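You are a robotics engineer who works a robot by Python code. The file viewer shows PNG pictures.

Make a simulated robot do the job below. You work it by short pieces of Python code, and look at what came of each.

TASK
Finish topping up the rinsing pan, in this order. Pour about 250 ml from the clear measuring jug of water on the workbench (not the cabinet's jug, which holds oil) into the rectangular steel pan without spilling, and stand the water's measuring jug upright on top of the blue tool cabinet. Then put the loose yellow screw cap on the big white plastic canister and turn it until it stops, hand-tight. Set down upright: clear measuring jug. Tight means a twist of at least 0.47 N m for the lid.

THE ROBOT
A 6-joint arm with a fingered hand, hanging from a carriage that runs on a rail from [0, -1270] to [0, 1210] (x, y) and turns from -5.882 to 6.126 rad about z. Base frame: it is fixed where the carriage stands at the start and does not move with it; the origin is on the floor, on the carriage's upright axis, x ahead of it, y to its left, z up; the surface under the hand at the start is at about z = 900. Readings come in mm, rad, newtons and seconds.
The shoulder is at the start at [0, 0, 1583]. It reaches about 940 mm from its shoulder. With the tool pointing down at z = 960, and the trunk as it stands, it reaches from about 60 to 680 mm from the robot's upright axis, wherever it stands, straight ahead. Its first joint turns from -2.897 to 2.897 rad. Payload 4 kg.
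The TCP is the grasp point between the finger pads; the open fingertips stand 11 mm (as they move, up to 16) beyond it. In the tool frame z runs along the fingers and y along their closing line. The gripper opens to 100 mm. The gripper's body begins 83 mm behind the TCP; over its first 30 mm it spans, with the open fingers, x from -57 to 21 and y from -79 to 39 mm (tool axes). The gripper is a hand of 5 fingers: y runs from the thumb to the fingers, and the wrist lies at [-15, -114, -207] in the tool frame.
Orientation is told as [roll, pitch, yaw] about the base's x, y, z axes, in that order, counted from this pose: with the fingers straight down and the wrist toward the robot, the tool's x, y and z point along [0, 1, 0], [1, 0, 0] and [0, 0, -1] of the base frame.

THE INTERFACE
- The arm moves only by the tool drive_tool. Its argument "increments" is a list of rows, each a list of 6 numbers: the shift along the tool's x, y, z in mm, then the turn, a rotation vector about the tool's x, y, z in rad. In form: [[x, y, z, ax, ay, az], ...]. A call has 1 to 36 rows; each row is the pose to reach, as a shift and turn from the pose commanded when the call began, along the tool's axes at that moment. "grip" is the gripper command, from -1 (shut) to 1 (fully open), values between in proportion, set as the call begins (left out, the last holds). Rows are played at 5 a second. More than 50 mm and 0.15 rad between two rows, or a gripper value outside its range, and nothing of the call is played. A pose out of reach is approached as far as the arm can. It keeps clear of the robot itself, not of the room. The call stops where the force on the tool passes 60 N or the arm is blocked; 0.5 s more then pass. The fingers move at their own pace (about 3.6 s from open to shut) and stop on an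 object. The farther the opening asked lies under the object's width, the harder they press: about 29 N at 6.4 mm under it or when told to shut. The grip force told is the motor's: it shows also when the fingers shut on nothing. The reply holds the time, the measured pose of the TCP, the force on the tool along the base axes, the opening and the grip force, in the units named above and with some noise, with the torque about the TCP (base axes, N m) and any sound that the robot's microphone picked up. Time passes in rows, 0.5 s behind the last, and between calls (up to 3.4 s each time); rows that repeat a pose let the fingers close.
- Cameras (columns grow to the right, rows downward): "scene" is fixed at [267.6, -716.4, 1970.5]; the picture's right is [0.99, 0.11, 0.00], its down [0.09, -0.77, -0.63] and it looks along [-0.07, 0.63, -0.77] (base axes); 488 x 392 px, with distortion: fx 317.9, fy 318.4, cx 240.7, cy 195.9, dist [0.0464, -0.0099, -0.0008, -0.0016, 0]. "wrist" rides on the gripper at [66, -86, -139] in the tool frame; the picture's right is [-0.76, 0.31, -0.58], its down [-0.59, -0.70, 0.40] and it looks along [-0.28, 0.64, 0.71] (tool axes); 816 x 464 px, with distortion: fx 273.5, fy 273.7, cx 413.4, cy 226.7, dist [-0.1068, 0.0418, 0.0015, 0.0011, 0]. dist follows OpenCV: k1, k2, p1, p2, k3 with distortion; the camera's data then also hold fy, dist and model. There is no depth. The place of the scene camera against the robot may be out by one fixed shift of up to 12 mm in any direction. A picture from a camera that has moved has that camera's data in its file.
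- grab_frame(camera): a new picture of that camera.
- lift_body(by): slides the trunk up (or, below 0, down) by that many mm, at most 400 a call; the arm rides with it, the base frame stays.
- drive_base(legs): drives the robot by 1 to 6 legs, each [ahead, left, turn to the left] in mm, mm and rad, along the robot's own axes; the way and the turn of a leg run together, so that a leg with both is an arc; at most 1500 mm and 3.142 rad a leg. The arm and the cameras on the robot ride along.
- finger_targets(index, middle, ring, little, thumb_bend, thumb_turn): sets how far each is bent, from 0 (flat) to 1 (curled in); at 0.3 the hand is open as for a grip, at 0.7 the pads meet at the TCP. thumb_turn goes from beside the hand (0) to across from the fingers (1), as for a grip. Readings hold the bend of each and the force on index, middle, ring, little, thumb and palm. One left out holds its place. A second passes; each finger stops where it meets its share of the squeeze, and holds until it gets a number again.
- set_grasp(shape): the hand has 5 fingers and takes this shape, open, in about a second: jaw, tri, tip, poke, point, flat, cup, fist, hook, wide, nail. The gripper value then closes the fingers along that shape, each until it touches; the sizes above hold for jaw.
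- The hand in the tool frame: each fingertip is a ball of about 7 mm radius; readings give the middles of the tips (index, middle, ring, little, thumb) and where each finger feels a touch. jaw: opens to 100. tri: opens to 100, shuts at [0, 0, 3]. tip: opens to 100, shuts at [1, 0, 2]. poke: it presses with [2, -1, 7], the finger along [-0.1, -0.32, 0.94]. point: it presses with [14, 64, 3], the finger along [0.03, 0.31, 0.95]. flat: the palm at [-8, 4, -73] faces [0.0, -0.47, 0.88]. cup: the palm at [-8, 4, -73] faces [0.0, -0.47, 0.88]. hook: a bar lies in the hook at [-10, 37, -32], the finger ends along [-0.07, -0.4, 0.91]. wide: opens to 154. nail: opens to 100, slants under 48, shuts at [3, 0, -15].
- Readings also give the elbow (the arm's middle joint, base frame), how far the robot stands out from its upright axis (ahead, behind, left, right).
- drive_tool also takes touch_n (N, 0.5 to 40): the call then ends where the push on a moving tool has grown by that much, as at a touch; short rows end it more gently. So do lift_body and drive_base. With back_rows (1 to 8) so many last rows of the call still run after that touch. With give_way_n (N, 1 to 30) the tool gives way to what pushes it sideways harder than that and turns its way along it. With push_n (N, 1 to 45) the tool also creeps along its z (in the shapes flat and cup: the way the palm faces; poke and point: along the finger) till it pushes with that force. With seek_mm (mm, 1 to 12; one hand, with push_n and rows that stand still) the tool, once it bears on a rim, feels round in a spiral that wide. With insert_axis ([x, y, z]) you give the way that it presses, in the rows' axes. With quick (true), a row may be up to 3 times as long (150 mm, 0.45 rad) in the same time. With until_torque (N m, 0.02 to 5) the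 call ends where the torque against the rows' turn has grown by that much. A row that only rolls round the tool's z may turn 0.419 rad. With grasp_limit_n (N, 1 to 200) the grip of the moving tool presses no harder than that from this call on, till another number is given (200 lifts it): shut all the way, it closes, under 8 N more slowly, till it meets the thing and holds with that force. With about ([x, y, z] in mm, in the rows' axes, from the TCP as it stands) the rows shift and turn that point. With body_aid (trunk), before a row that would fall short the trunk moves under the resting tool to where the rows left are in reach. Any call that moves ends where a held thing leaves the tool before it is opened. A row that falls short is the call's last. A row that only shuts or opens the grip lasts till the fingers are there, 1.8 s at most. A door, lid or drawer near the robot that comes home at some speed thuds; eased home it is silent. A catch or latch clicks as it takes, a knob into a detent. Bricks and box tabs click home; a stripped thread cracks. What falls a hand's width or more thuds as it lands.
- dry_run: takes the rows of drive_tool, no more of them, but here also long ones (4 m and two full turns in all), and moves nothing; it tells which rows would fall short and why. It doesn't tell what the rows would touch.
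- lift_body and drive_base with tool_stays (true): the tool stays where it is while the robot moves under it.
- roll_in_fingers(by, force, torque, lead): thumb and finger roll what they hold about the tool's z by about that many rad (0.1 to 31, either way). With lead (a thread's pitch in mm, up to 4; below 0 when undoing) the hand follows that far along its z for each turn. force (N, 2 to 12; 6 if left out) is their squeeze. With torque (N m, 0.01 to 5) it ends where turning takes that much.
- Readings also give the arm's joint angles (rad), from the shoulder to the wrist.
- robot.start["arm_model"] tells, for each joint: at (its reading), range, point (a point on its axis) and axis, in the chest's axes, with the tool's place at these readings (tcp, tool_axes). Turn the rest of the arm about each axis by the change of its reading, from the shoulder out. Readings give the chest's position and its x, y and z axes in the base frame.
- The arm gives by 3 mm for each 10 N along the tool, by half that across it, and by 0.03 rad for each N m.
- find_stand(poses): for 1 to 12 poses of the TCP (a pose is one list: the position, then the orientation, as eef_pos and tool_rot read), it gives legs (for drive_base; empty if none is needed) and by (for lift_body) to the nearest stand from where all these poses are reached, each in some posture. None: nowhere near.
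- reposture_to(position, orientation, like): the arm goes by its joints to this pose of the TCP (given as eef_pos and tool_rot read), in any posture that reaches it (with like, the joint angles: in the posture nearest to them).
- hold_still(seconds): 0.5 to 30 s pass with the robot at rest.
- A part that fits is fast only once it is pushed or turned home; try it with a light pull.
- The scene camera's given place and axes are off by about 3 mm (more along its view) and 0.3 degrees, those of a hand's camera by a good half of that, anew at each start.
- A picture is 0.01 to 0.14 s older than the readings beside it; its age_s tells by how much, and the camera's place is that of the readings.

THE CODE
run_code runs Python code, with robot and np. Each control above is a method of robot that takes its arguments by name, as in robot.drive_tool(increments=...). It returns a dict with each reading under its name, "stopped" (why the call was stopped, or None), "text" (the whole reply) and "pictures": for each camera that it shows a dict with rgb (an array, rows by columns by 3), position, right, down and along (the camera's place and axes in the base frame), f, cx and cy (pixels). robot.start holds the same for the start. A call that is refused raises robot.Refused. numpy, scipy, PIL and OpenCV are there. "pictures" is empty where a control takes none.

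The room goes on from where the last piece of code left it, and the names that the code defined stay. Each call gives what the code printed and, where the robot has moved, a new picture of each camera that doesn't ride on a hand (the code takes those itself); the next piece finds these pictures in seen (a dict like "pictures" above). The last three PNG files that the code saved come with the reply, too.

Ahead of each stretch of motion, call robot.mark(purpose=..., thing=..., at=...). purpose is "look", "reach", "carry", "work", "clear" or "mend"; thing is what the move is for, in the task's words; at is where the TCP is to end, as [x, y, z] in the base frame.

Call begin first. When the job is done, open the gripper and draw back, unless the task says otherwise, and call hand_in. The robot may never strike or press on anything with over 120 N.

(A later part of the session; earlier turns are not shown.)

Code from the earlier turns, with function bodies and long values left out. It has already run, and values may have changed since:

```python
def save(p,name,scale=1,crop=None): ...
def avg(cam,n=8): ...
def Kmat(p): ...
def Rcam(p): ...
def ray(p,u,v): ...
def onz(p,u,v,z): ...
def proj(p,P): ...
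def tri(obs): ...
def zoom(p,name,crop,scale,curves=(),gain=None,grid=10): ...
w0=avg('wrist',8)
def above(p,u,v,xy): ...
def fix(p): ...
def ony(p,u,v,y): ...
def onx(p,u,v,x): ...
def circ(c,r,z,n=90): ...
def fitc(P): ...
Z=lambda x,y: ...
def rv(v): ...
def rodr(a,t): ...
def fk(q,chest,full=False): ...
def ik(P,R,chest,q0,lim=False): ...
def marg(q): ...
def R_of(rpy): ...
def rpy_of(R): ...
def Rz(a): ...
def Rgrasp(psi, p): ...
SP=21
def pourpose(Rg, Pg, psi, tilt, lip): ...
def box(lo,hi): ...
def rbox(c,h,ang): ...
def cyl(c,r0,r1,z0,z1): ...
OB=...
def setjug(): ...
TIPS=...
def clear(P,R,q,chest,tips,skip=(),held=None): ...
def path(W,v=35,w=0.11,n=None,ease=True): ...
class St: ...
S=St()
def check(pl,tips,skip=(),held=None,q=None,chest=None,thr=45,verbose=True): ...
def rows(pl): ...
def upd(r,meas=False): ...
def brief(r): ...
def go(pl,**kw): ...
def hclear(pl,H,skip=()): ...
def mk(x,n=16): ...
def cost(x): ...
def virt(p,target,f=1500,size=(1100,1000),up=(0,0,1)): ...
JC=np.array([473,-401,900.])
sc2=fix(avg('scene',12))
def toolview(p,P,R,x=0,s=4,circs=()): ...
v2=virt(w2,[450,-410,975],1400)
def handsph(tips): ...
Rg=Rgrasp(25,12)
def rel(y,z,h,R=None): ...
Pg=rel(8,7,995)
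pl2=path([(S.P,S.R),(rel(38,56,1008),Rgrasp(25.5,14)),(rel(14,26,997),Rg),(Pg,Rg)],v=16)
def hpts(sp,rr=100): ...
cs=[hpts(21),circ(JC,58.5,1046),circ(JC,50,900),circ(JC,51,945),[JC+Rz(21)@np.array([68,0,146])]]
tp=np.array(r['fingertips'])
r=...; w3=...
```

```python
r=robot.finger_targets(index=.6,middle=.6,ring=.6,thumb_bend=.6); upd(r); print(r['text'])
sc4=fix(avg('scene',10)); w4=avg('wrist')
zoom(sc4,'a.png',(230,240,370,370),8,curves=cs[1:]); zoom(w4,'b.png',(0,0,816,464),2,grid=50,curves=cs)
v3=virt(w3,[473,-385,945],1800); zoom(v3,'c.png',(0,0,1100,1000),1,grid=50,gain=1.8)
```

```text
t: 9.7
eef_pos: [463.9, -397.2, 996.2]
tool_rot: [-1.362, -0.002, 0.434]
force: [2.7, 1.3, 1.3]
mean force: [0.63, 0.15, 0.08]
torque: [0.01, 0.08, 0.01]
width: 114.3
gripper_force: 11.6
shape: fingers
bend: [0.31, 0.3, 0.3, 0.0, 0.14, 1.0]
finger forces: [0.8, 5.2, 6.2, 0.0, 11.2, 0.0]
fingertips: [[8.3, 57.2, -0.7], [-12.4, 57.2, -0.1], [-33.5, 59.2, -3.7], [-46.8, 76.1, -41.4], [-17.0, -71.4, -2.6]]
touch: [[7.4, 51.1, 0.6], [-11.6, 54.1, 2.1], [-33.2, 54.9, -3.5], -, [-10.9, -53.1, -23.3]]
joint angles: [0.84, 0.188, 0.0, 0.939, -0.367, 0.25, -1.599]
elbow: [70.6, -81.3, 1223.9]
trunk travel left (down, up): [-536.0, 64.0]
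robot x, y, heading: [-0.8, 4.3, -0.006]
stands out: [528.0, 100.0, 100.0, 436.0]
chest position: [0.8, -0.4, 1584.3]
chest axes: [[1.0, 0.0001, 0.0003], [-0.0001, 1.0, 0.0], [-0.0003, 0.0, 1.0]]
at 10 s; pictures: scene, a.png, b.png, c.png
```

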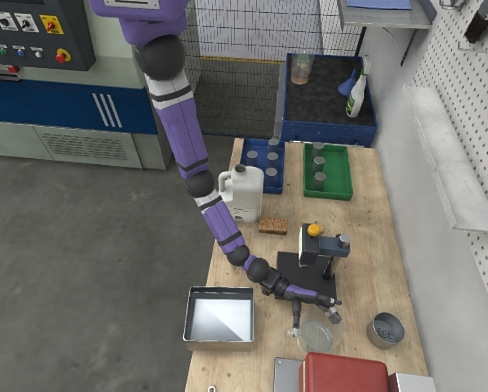

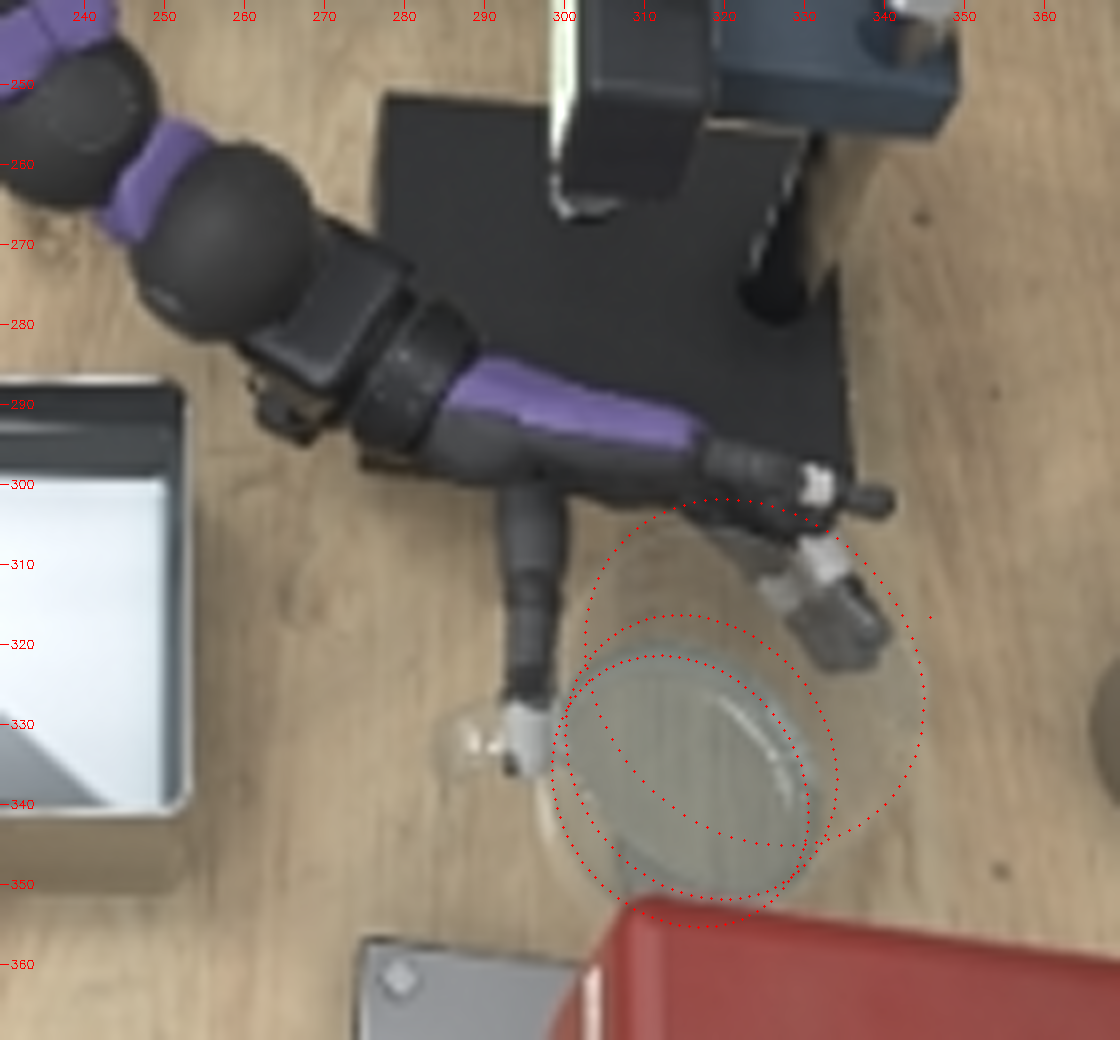

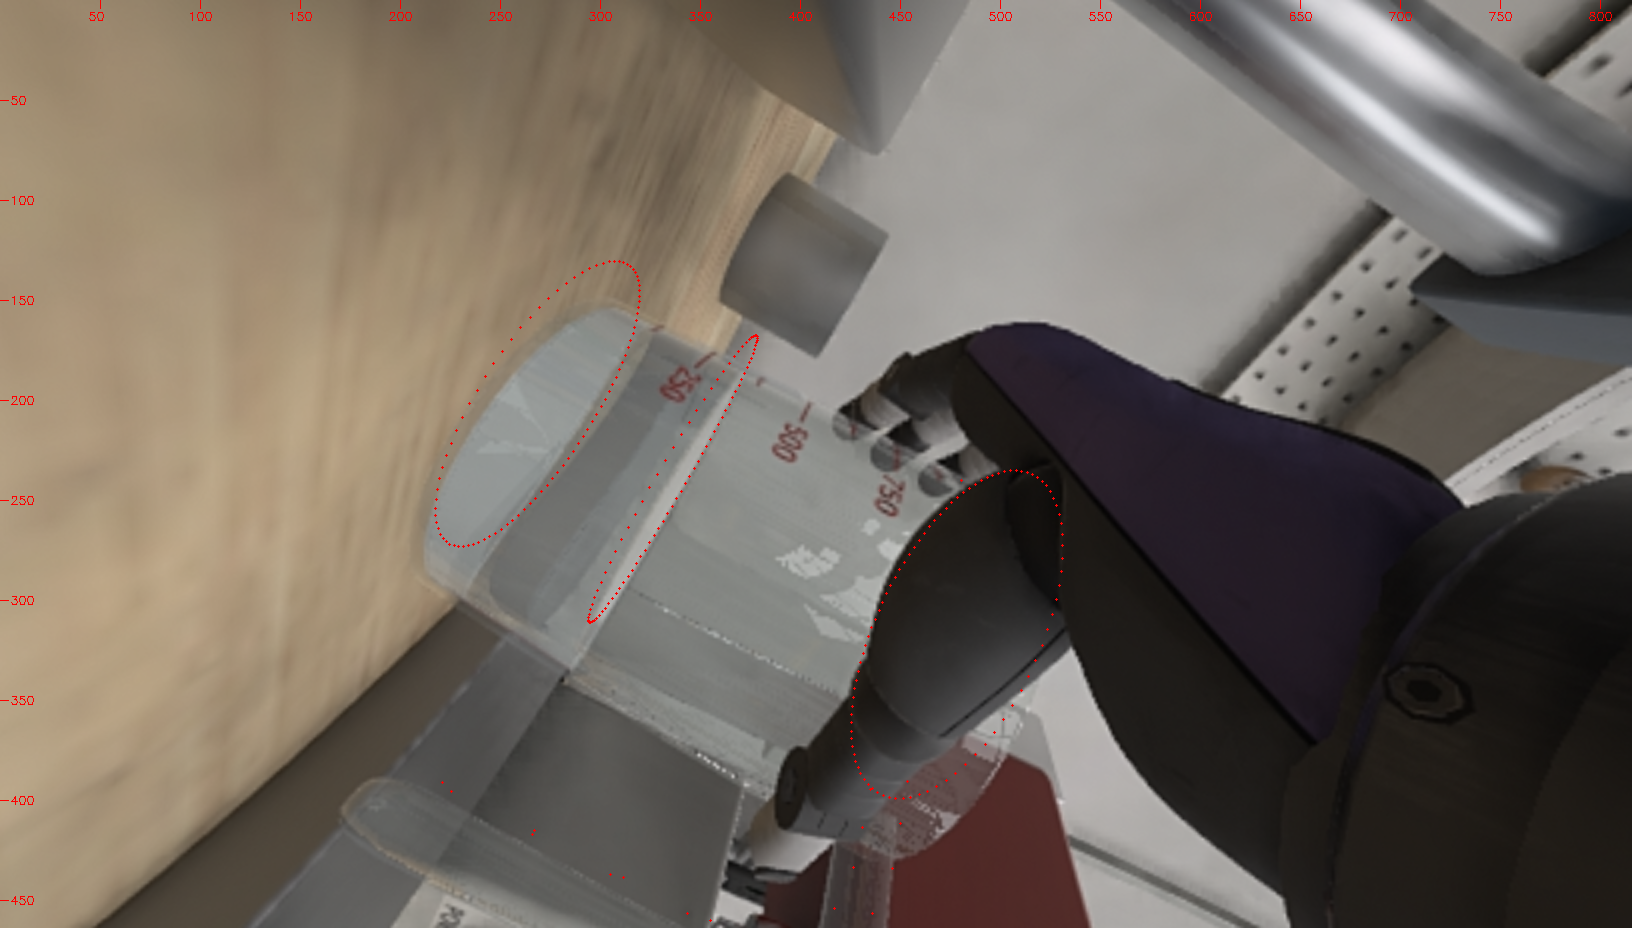

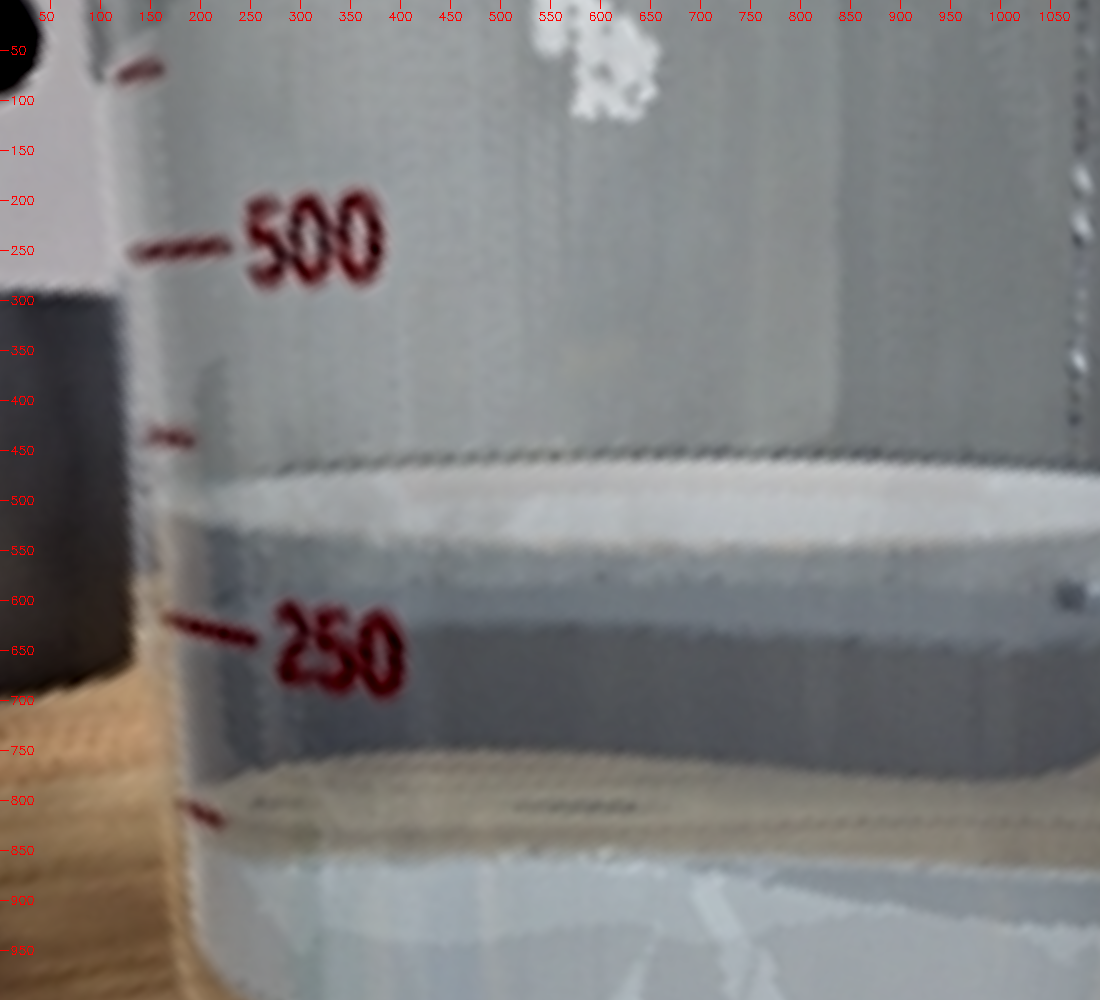

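```python
r=robot.hold_still(seconds=1.0); upd(r); print(r['text'])
sc4=fix(avg('scene',10)); w4=avg('wrist')
def jugcurves(c,sp):
    return [circ(c,58.5,1046),circ(c,49,903),circ(c,51,945),[np.array(c)+Rz(sp)@np.array([68,0,146])]]
c4=[464,-409,900]
zoom(sc4,'a.png',(260,280,360,370),11,gain=1.8,curves=jugcurves(c4,17)); zoom(w4,'b.png',(150,100,600,464),3,grid=50,curves=jugcurves(c4,17))
```

```text
t: 10.7
eef_pos: [463.5, -397.2, 995.8]
tool_rot: [-1.362, 0.001, 0.435]
force: [2.1, 0.4, 1.8]
mean force: [2.16, 0.98, 1.3]
torque: [0.05, 0.15, -0.02]
width: 112.5
gripper_force: 16.7
shape: fingers
bend: [0.32, 0.31, 0.32, 0.0, 0.09, 1.0]
finger forces: [4.6, 4.3, 7.7, 0.0, 16.2, 0.0]
fingertips: [[7.4, 53.1, 1.5], [-12.1, 56.2, 2.4], [-30.0, 55.7, -2.6], [-46.8, 76.1, -41.4], [-16.0, -72.0, -4.2]]
touch: [[6.9, 46.3, 0.8], [-13.2, 51.2, 4.1], [-31.2, 51.9, -1.4], -, [-10.7, -55.9, -23.5]]
joint angles: [0.84, 0.187, 0.0, 0.941, -0.365, 0.248, -1.599]
elbow: [70.6, -81.3, 1223.9]
trunk travel left (down, up): [-536.0, 64.0]
robot x, y, heading: [-0.8, 4.3, -0.006]
stands out: [527.0, 100.0, 100.0, 436.0]
chest position: [0.8, -0.4, 1584.2]
chest axes: [[1.0, 0.0, 0.0003], [0.0, 1.0, 0.0], [-0.0003, 0.0, 1.0]]
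at 11 s; pictures: scene, a.png, b.png
```

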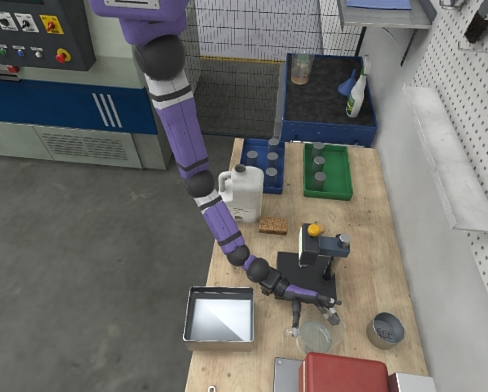

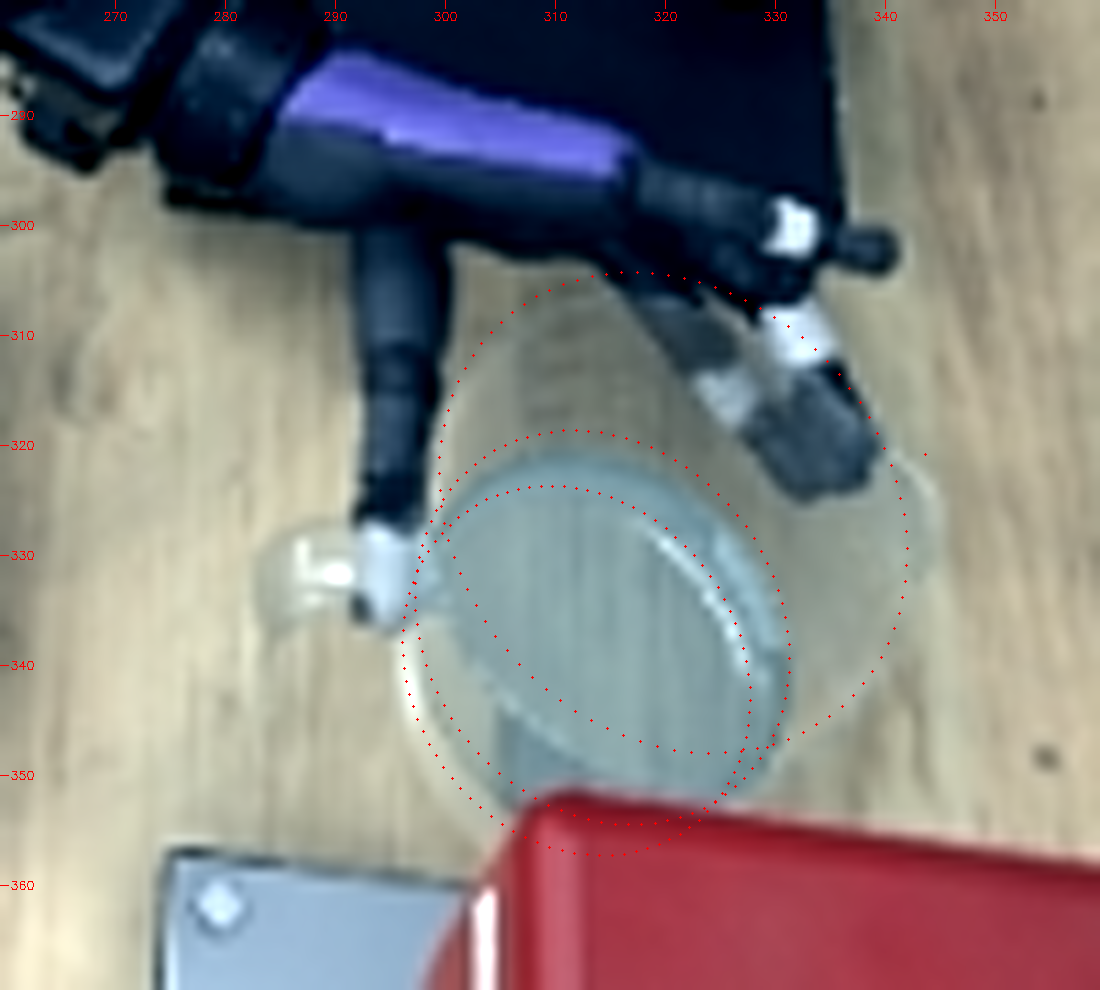

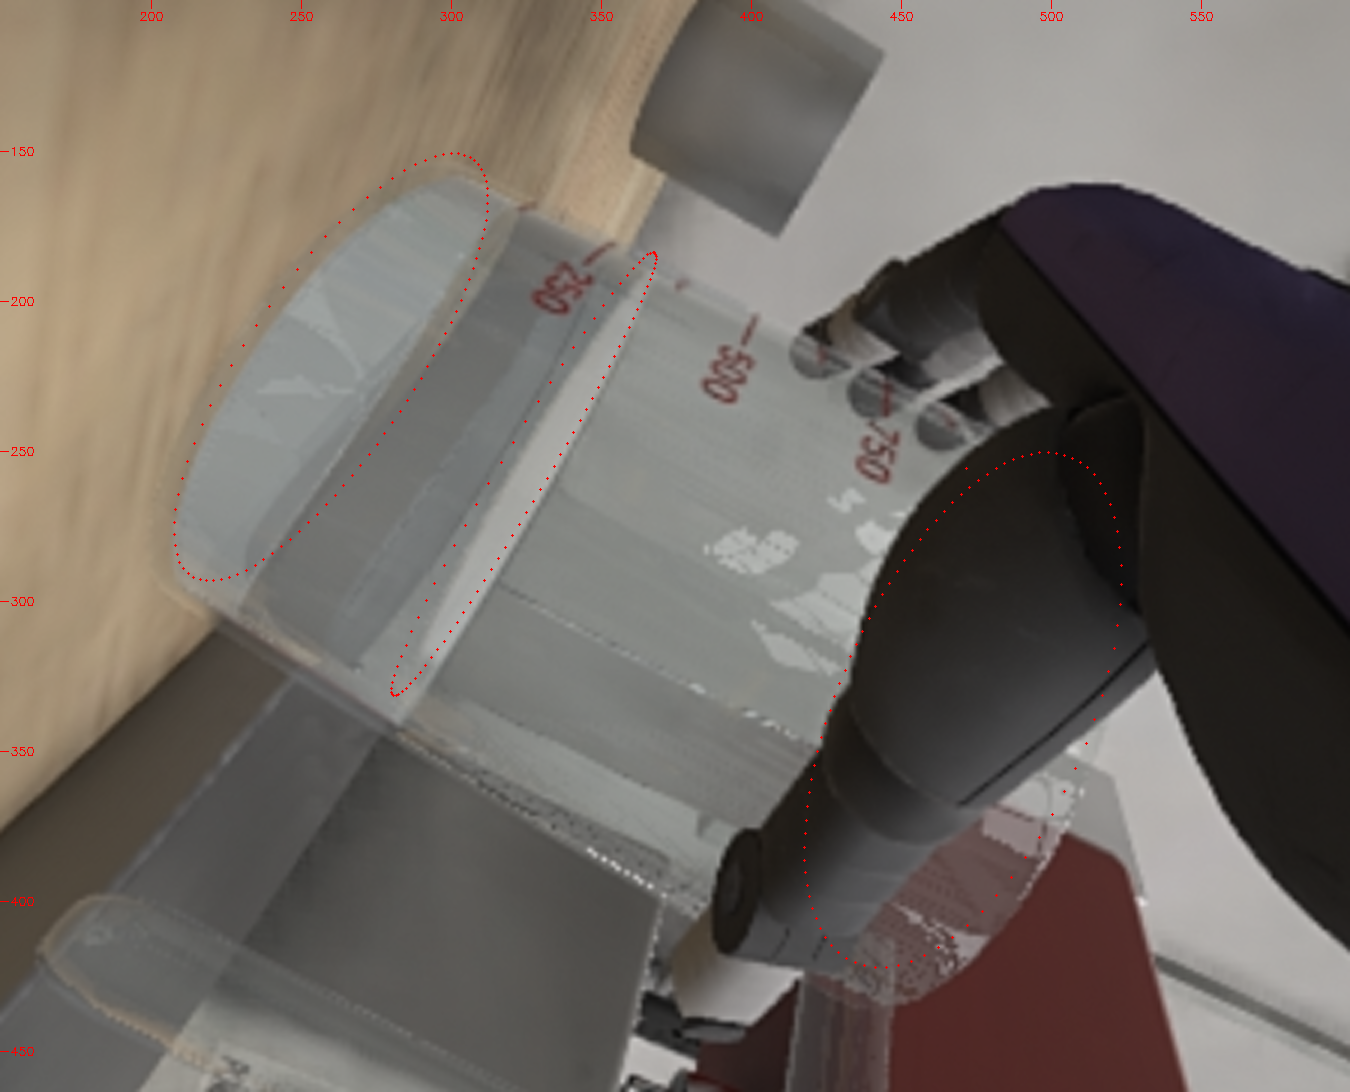

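```python
robot.mark(purpose='mend',thing='clear measuring jug of water',at=[466,-404,998])
r=robot.finger_targets(index=.13,middle=.13,ring=.12,thumb_bend=.14); upd(r); print(r['text'])
sc4=fix(avg('scene',10)); w4=avg('wrist')
c4=[466,-410,900]
zoom(sc4,'a.png',(260,280,360,370),11,gain=1.8,curves=jugcurves(c4,14)); zoom(w4,'b.png',(150,100,600,464),3,grid=50,curves=jugcurves(c4,14))
```

```text
t: 12.0
eef_pos: [462.5, -398.9, 995.2]
tool_rot: [-1.364, -0.001, 0.433]
force: [-2.6, -0.8, 1.3]
mean force: [-0.85, -0.01, 0.85]
torque: [0.02, -0.02, -0.05]
width: 126.3
gripper_force: 1.0
shape: fingers
bend: [0.13, 0.13, 0.13, 0.0, 0.15, 1.0]
finger forces: [0.0, 0.1, 0.1, 0.0, 1.9, 0.1]
fingertips: [[11.9, 77.3, -12.8], [-12.7, 83.8, -7.4], [-32.6, 81.1, -15.8], [-46.8, 76.1, -41.4], [-9.9, -61.2, 0.8]]
touch: [-, -, -, -, [-8.8, -42.0, -14.0]]
joint angles: [0.84, 0.187, 0.0, 0.941, -0.367, 0.251, -1.599]
elbow: [70.6, -81.3, 1223.9]
trunk travel left (down, up): [-536.0, 64.0]
robot x, y, heading: [-0.8, 4.3, -0.006]
stands out: [547.0, 100.0, 100.0, 436.0]
chest position: [0.4, -0.4, 1584.2]
chest axes: [[1.0, 0.0, -0.0003], [0.0, 1.0, -0.0001], [0.0003, 0.0001, 1.0]]
at 12 s; pictures: scene, a.png, b.png
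```

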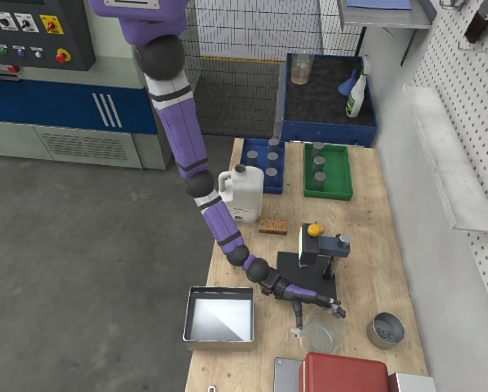

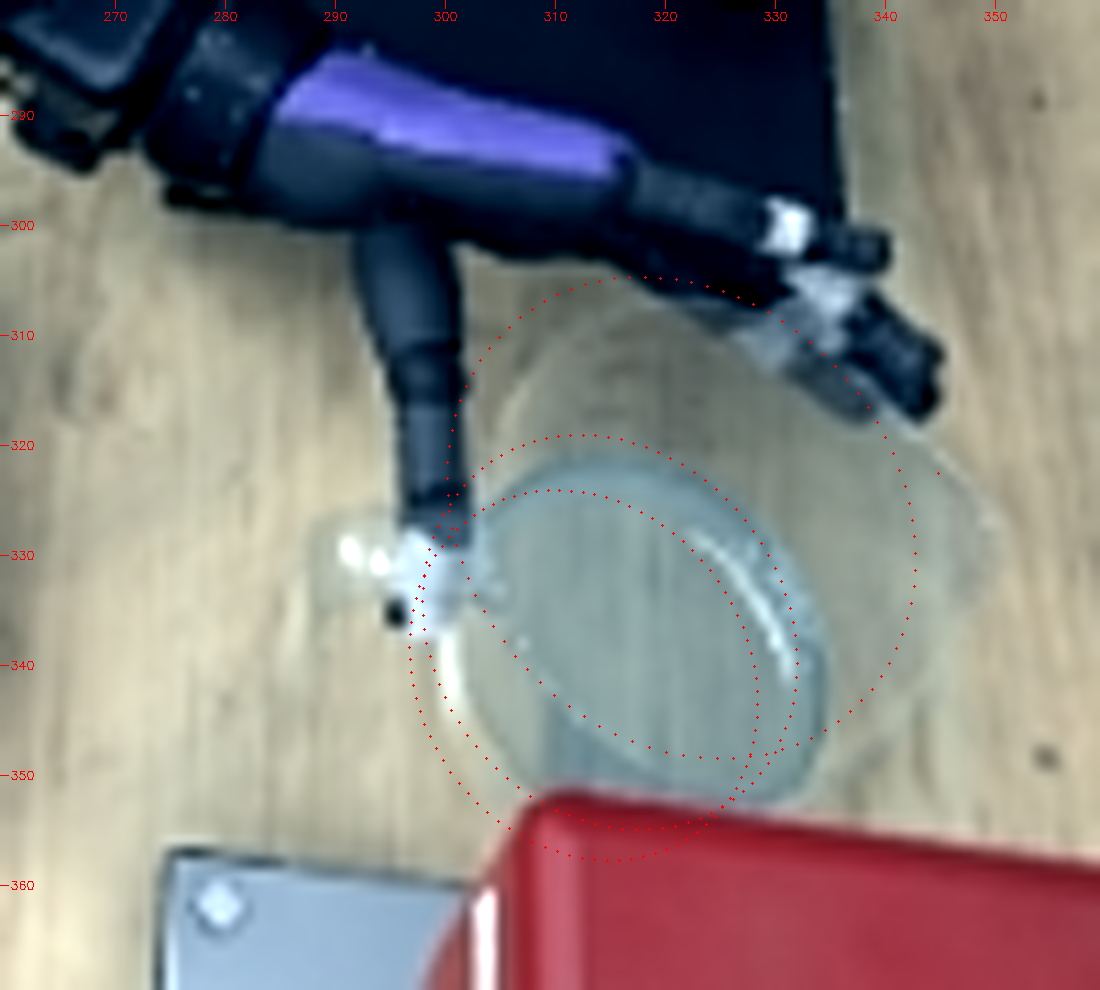

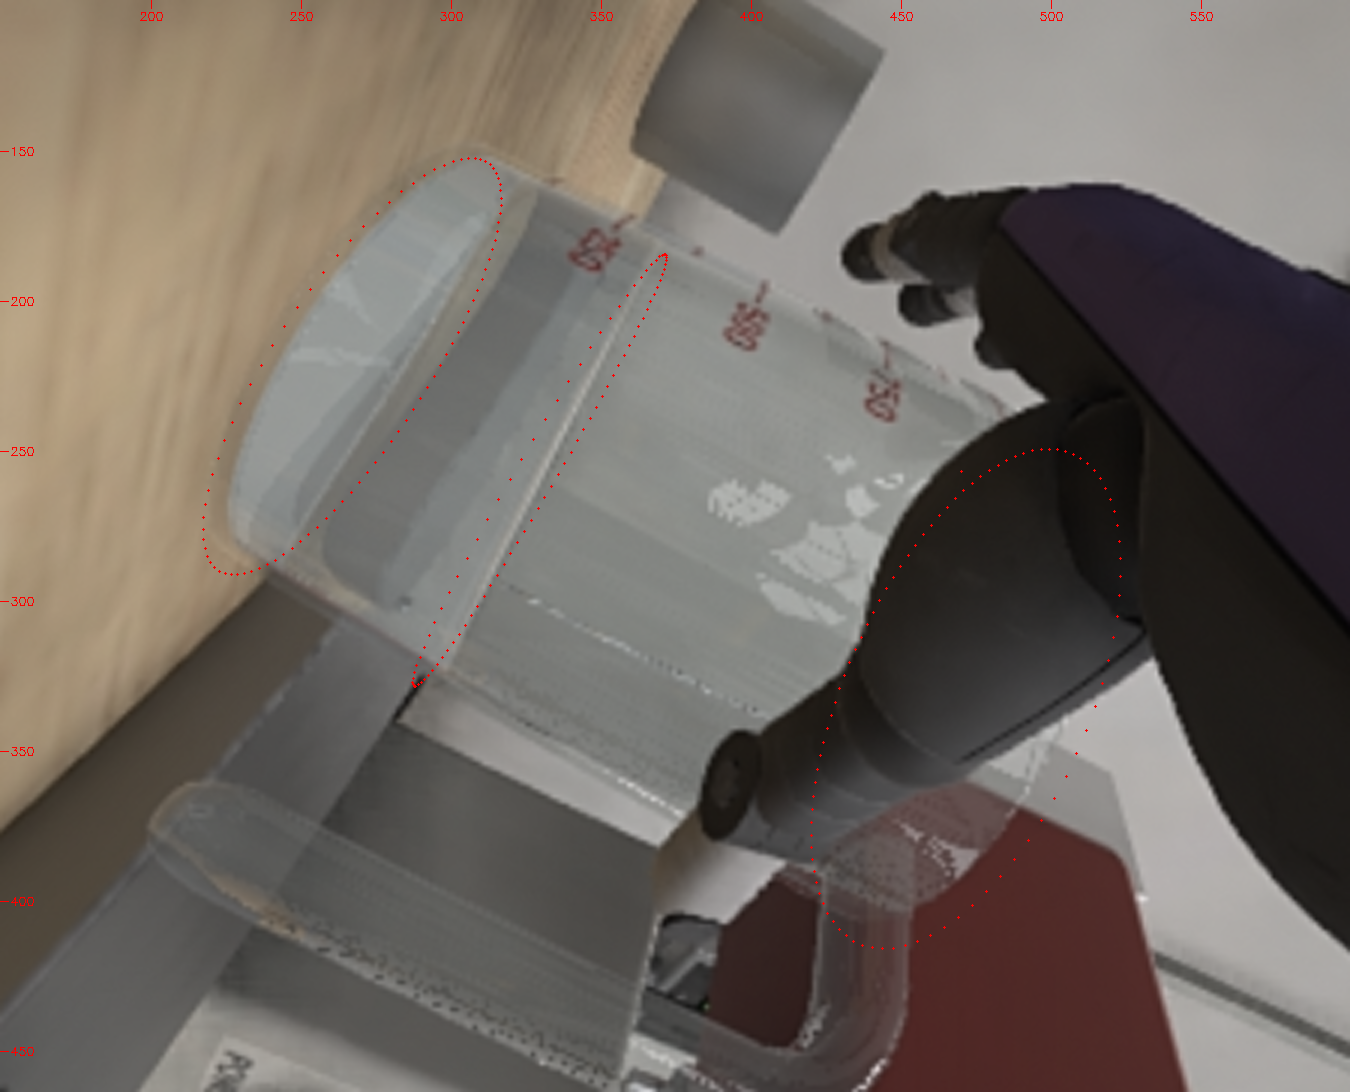

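```python
sc4=fix(avg('scene',10)); w4=avg('wrist')
print(robot.grab_frame(camera='wrist')['text'])
print(robot.dry_run(increments=[[0,0,0,0,0,0]])['text'])
c4=[473,-412,900]
zoom(sc4,'a.png',(260,280,360,370),11,gain=1.8,curves=jugcurves(c4,8)); zoom(w4,'b.png',(150,100,600,464),3,grid=50,curves=jugcurves(c4,8))
```

```text
taken
every row is in reach
fingertips at the last pose, as now bent (base frame): [[527.0, -353.0, 986.0], [536.0, -358.0, 1008.0], [532.0, -356.0, 1030.0], [518.0, -338.0, 1049.0], [408.0, -427.0, 1002.0]]
at 12 s; pictures: scene, a.png, b.png
```

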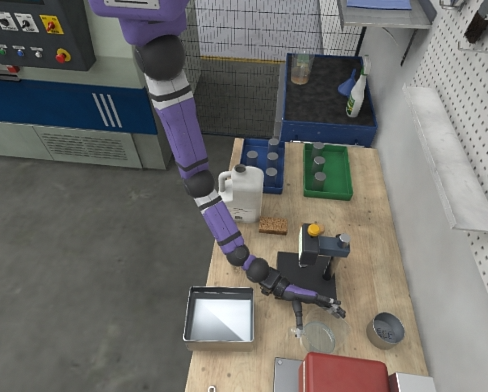

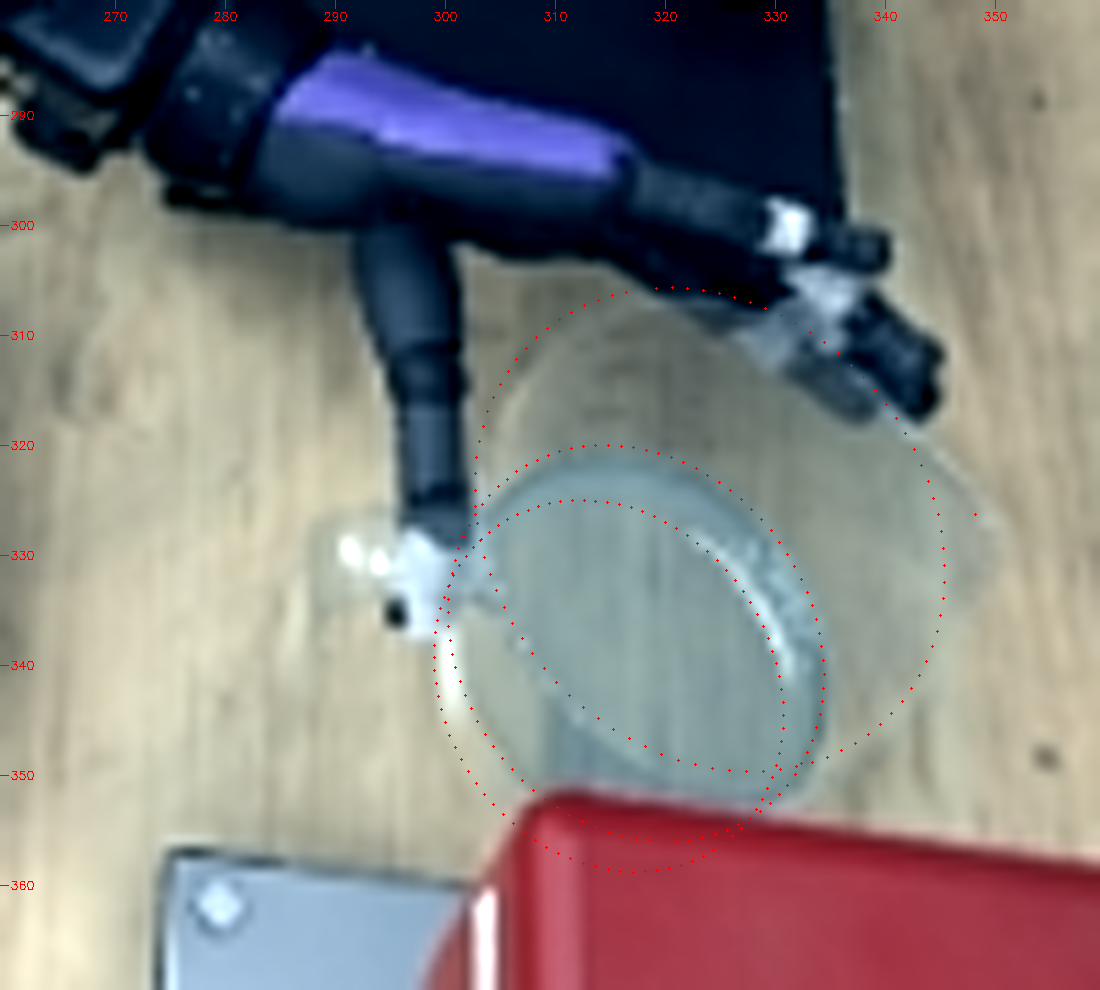

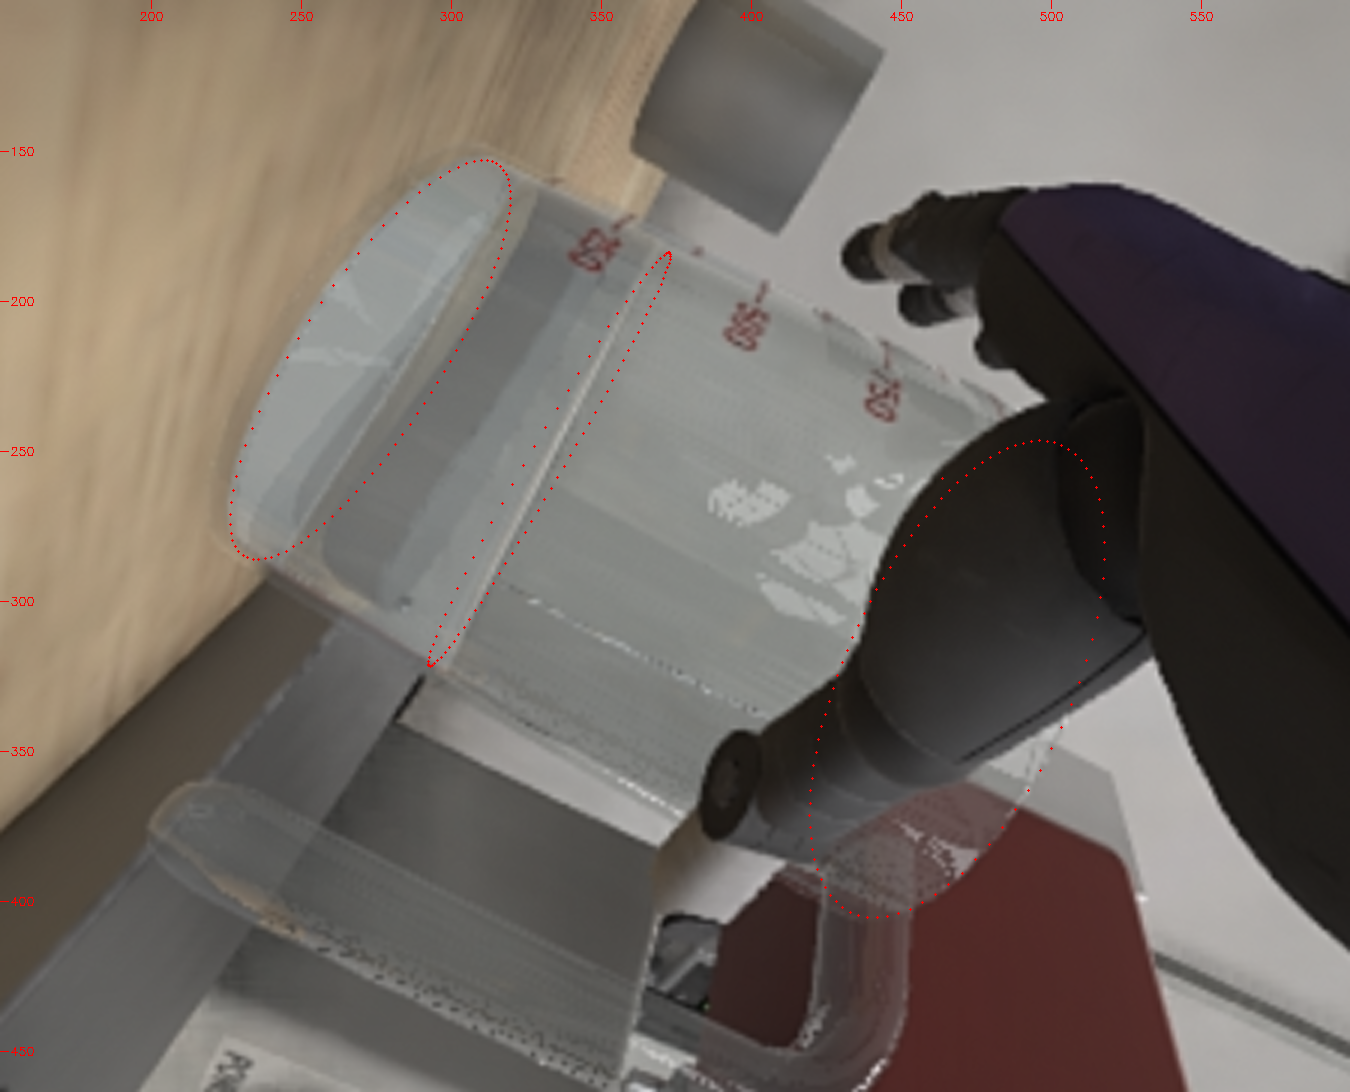

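```python
JC=np.array([473,-412,900.]);SP=4
def setjug():
    OB['jug']=cyl(JC,51,60,900,1046)
    OB['hbar']=rbox(JC+Rz(SP)@np.array([-97,0,80]),[5,10,55],SP); OB['htop']=rbox(JC+Rz(SP)@np.array([-78,0,134]),[22,11,7],SP)
    OB['spout']=rbox(JC+Rz(SP)@np.array([60,0,136]),[8,8,10],SP)
setjug()
Rg=Rgrasp(23.5,10); Pg=rel(0,3,988)
pl=path([(S.P,S.R),(Pg,Rg)],n=6)
tp=(TIPS['wide']+TIPS['jaw'])/2
print(Pg); check(pl,tp)
r=go(pl,grip=0.72); print(r['text'])
sc4=fix(avg('scene',10)); w4=avg('wrist')
zoom(sc4,'a.png',(240,260,360,370),9,gain=1.5,curves=jugcurves(JC,SP)); zoom(w4,'b.png',(150,100,600,464),3,grid=50,curves=jugcurves(JC,SP))
```

```text
[ 471.82 -409.29  988.  ]
rows 6 joint margin 0.74 max dq 0.04 q end [ 0.82  0.27  0.77 -0.33  0.37 -1.63] {'bench': (31, 'h4', 5), 'gbase': (3, 'h3', 3), 'pan': (9, 'wr', 5), 'jug': (-2, 'h30', 5), 'hbar': (7, 'h43', 0), 'htop': (18, 'h42', 0), 'spout': (16, 'h32', 5)}
t: 13.5
eef_pos: [471.4, -410.0, 988.4]
tool_rot: [-1.392, -0.002, 0.41]
force: [0.1, 0.1, 0.7]
torque: [0.0, -0.01, -0.03]
width: 133.5
gripper_force: 0.0
shape: wide
bend: [0.2, 0.2, 0.19, 0.12, 0.0, 1.0]
finger forces: [0.0, 0.0, 0.0, 0.0, 0.1, 0.1]
fingertips: [[5.5, 71.7, -10.5], [-10.2, 73.6, -7.4], [-28.7, 74.3, -10.6], [-44.3, 66.5, -31.4], [-0.4, -74.2, -4.9]]
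joint angles: [0.824, 0.264, 0.0, 0.78, -0.337, 0.361, -1.63]
elbow: [89.0, -95.0, 1236.1]
joints allow a turn about the tool's z of: [0.175, -1.571]
trunk travel left (down, up): [-536.0, 64.0]
robot x, y, heading: [-0.8, 4.3, -0.006]
stands out: [547.0, 100.0, 100.0, 446.0]
chest position: [0.6, -0.4, 1584.2]
chest axes: [[1.0, 0.0, 0.0001], [0.0, 1.0, -0.0001], [-0.0001, 0.0001, 1.0]]
at 13 s; pictures: scene, a.png, b.png
```

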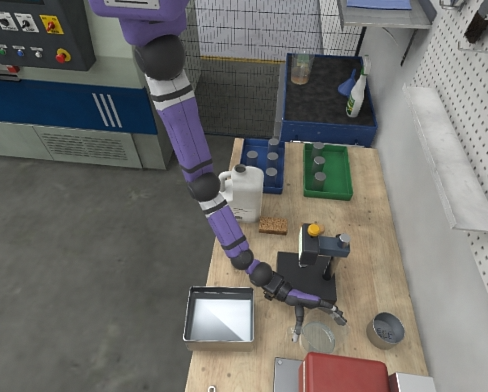

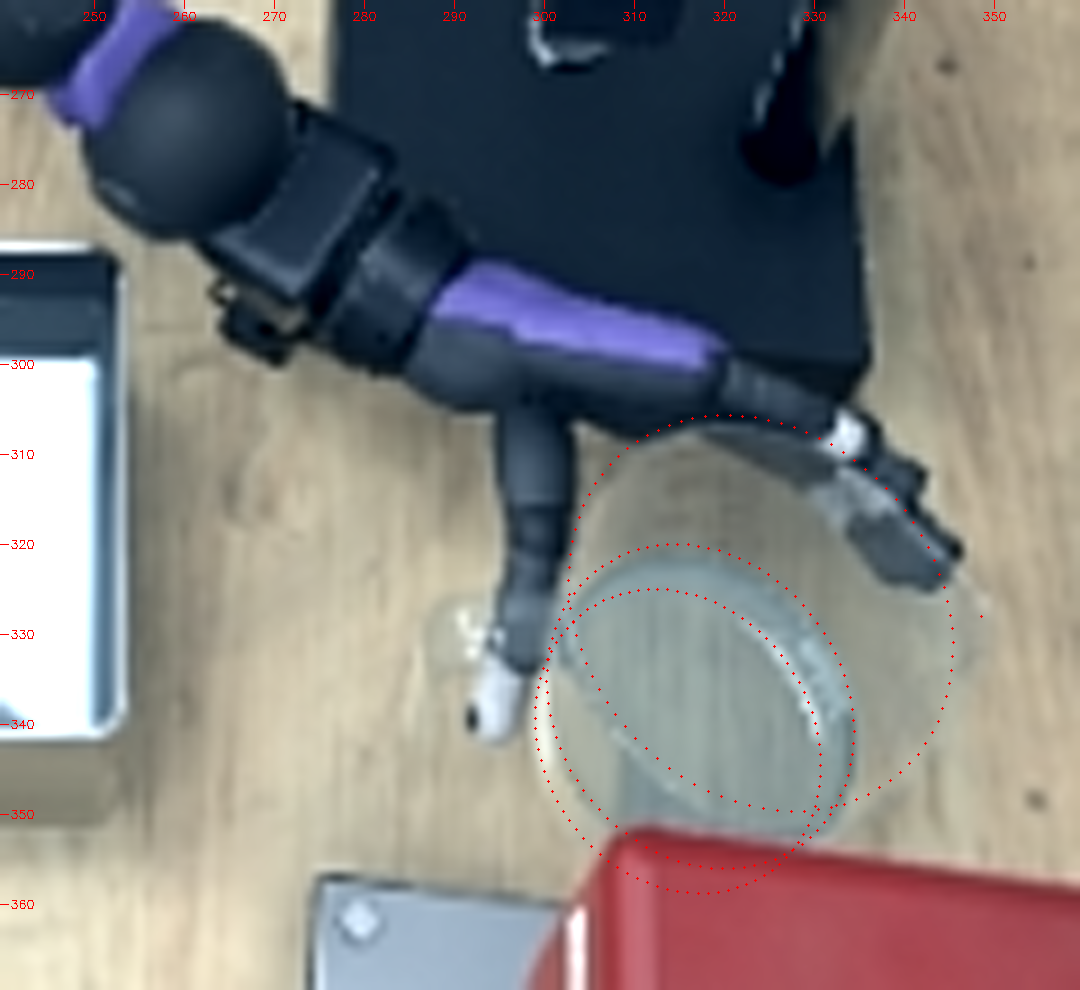

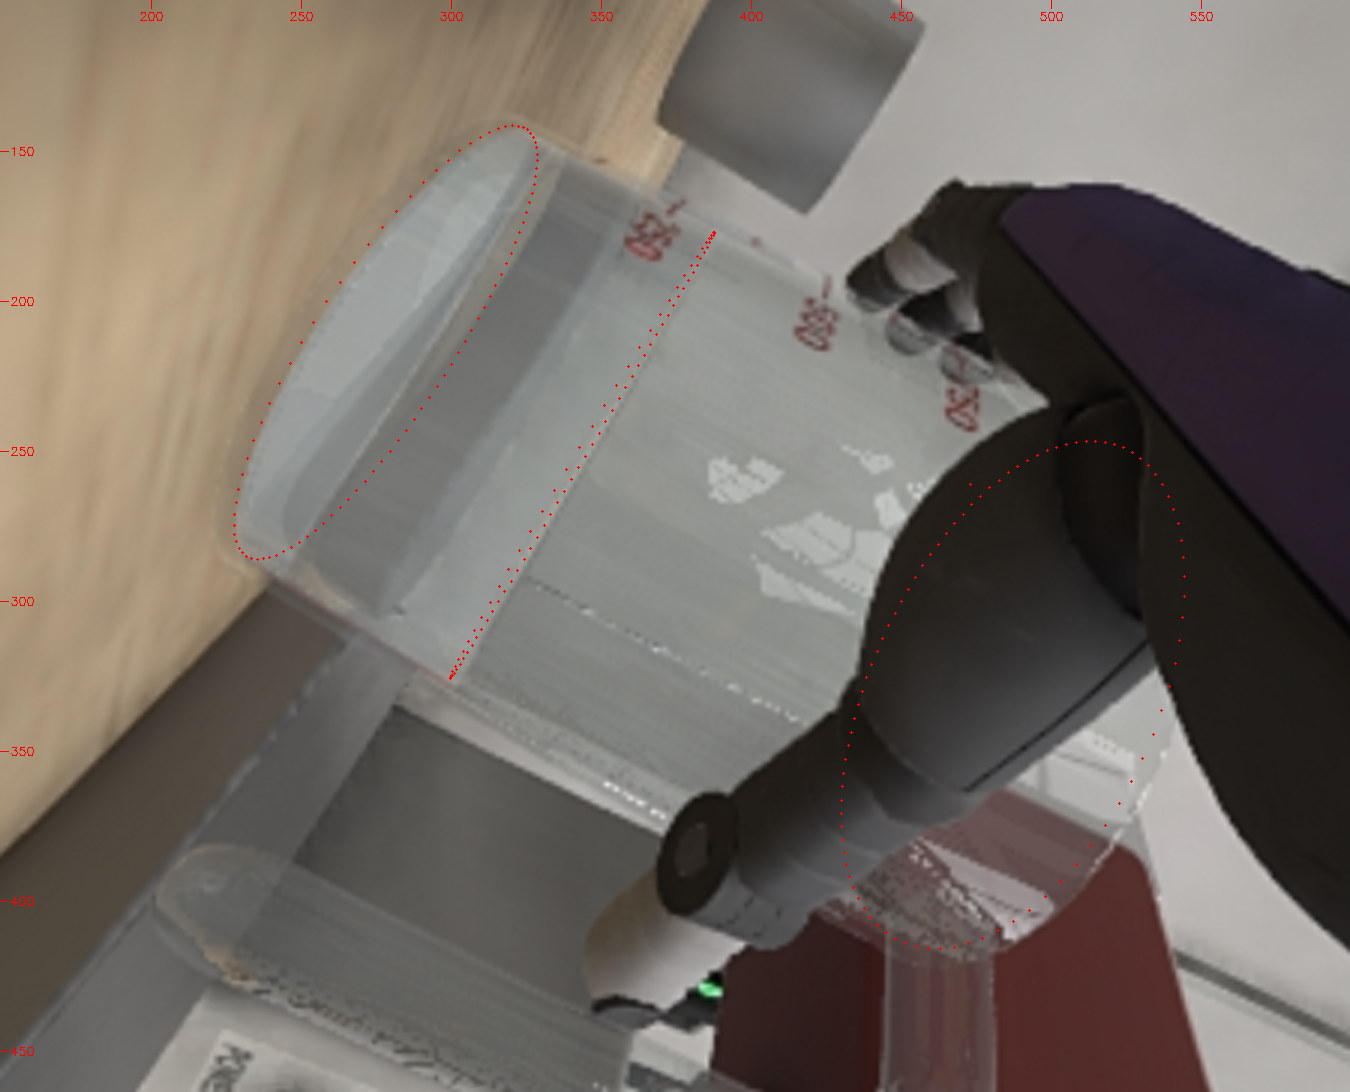

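```python
robot.mark(purpose='reach',thing='clear measuring jug of water',at=[472,-411,988])
JC=np.array([472.5,-414,900.]);SP=3
Pg=S.P+np.array([.6,-1.5,0])
r=go([(Pg,Rg)]*7,grip=-1); print(r['text'])
sc5=fix(avg('scene',10)); w5=avg('wrist')
zoom(sc5,'a.png',(240,260,360,370),9,gain=1.5,curves=jugcurves(JC,SP)); zoom(w5,'b.png',(150,100,600,464),3,grid=50,curves=jugcurves(JC,SP))
```

```text
t: 15.3
eef_pos: [471.1, -410.4, 988.5]
tool_rot: [-1.39, 0.0, 0.412]
force: [-0.9, 1.1, 1.7]
mean force: [-0.01, 1.18, 0.75]
torque: [-0.02, 0.12, 0.02]
width: 112.7
gripper_force: 29.0
shape: wide
bend: [0.3, 0.28, 0.27, 0.11, 0.0, 1.0]
finger forces: [13.3, 9.1, 1.2, 0.0, 23.9, 0.0]
fingertips: [[5.7, 58.8, -1.5], [-10.9, 61.1, 2.5], [-27.5, 63.5, -3.8], [-44.3, 66.5, -31.4], [0.0, -60.9, 0.7]]
touch: [[4.9, 53.9, -2.3], [-11.9, 57.2, 2.2], [-27.3, 58.5, -3.8], -, [0.4, -57.6, 1.2]]
joint angles: [0.826, 0.264, 0.0, 0.782, -0.337, 0.356, -1.632]
elbow: [89.0, -95.0, 1236.1]
joints allow a turn about the tool's z of: [0.175, -1.571]
trunk travel left (down, up): [-536.0, 64.0]
robot x, y, heading: [-0.8, 4.3, -0.006]
stands out: [540.0, 100.0, 100.0, 447.0]
chest position: [0.6, -0.3, 1584.2]
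chest axes: [[1.0, 0.0, 0.0], [0.0, 1.0, 0.0001], [0.0, -0.0001, 1.0]]
at 15 s; pictures: scene, a.png, b.png
```

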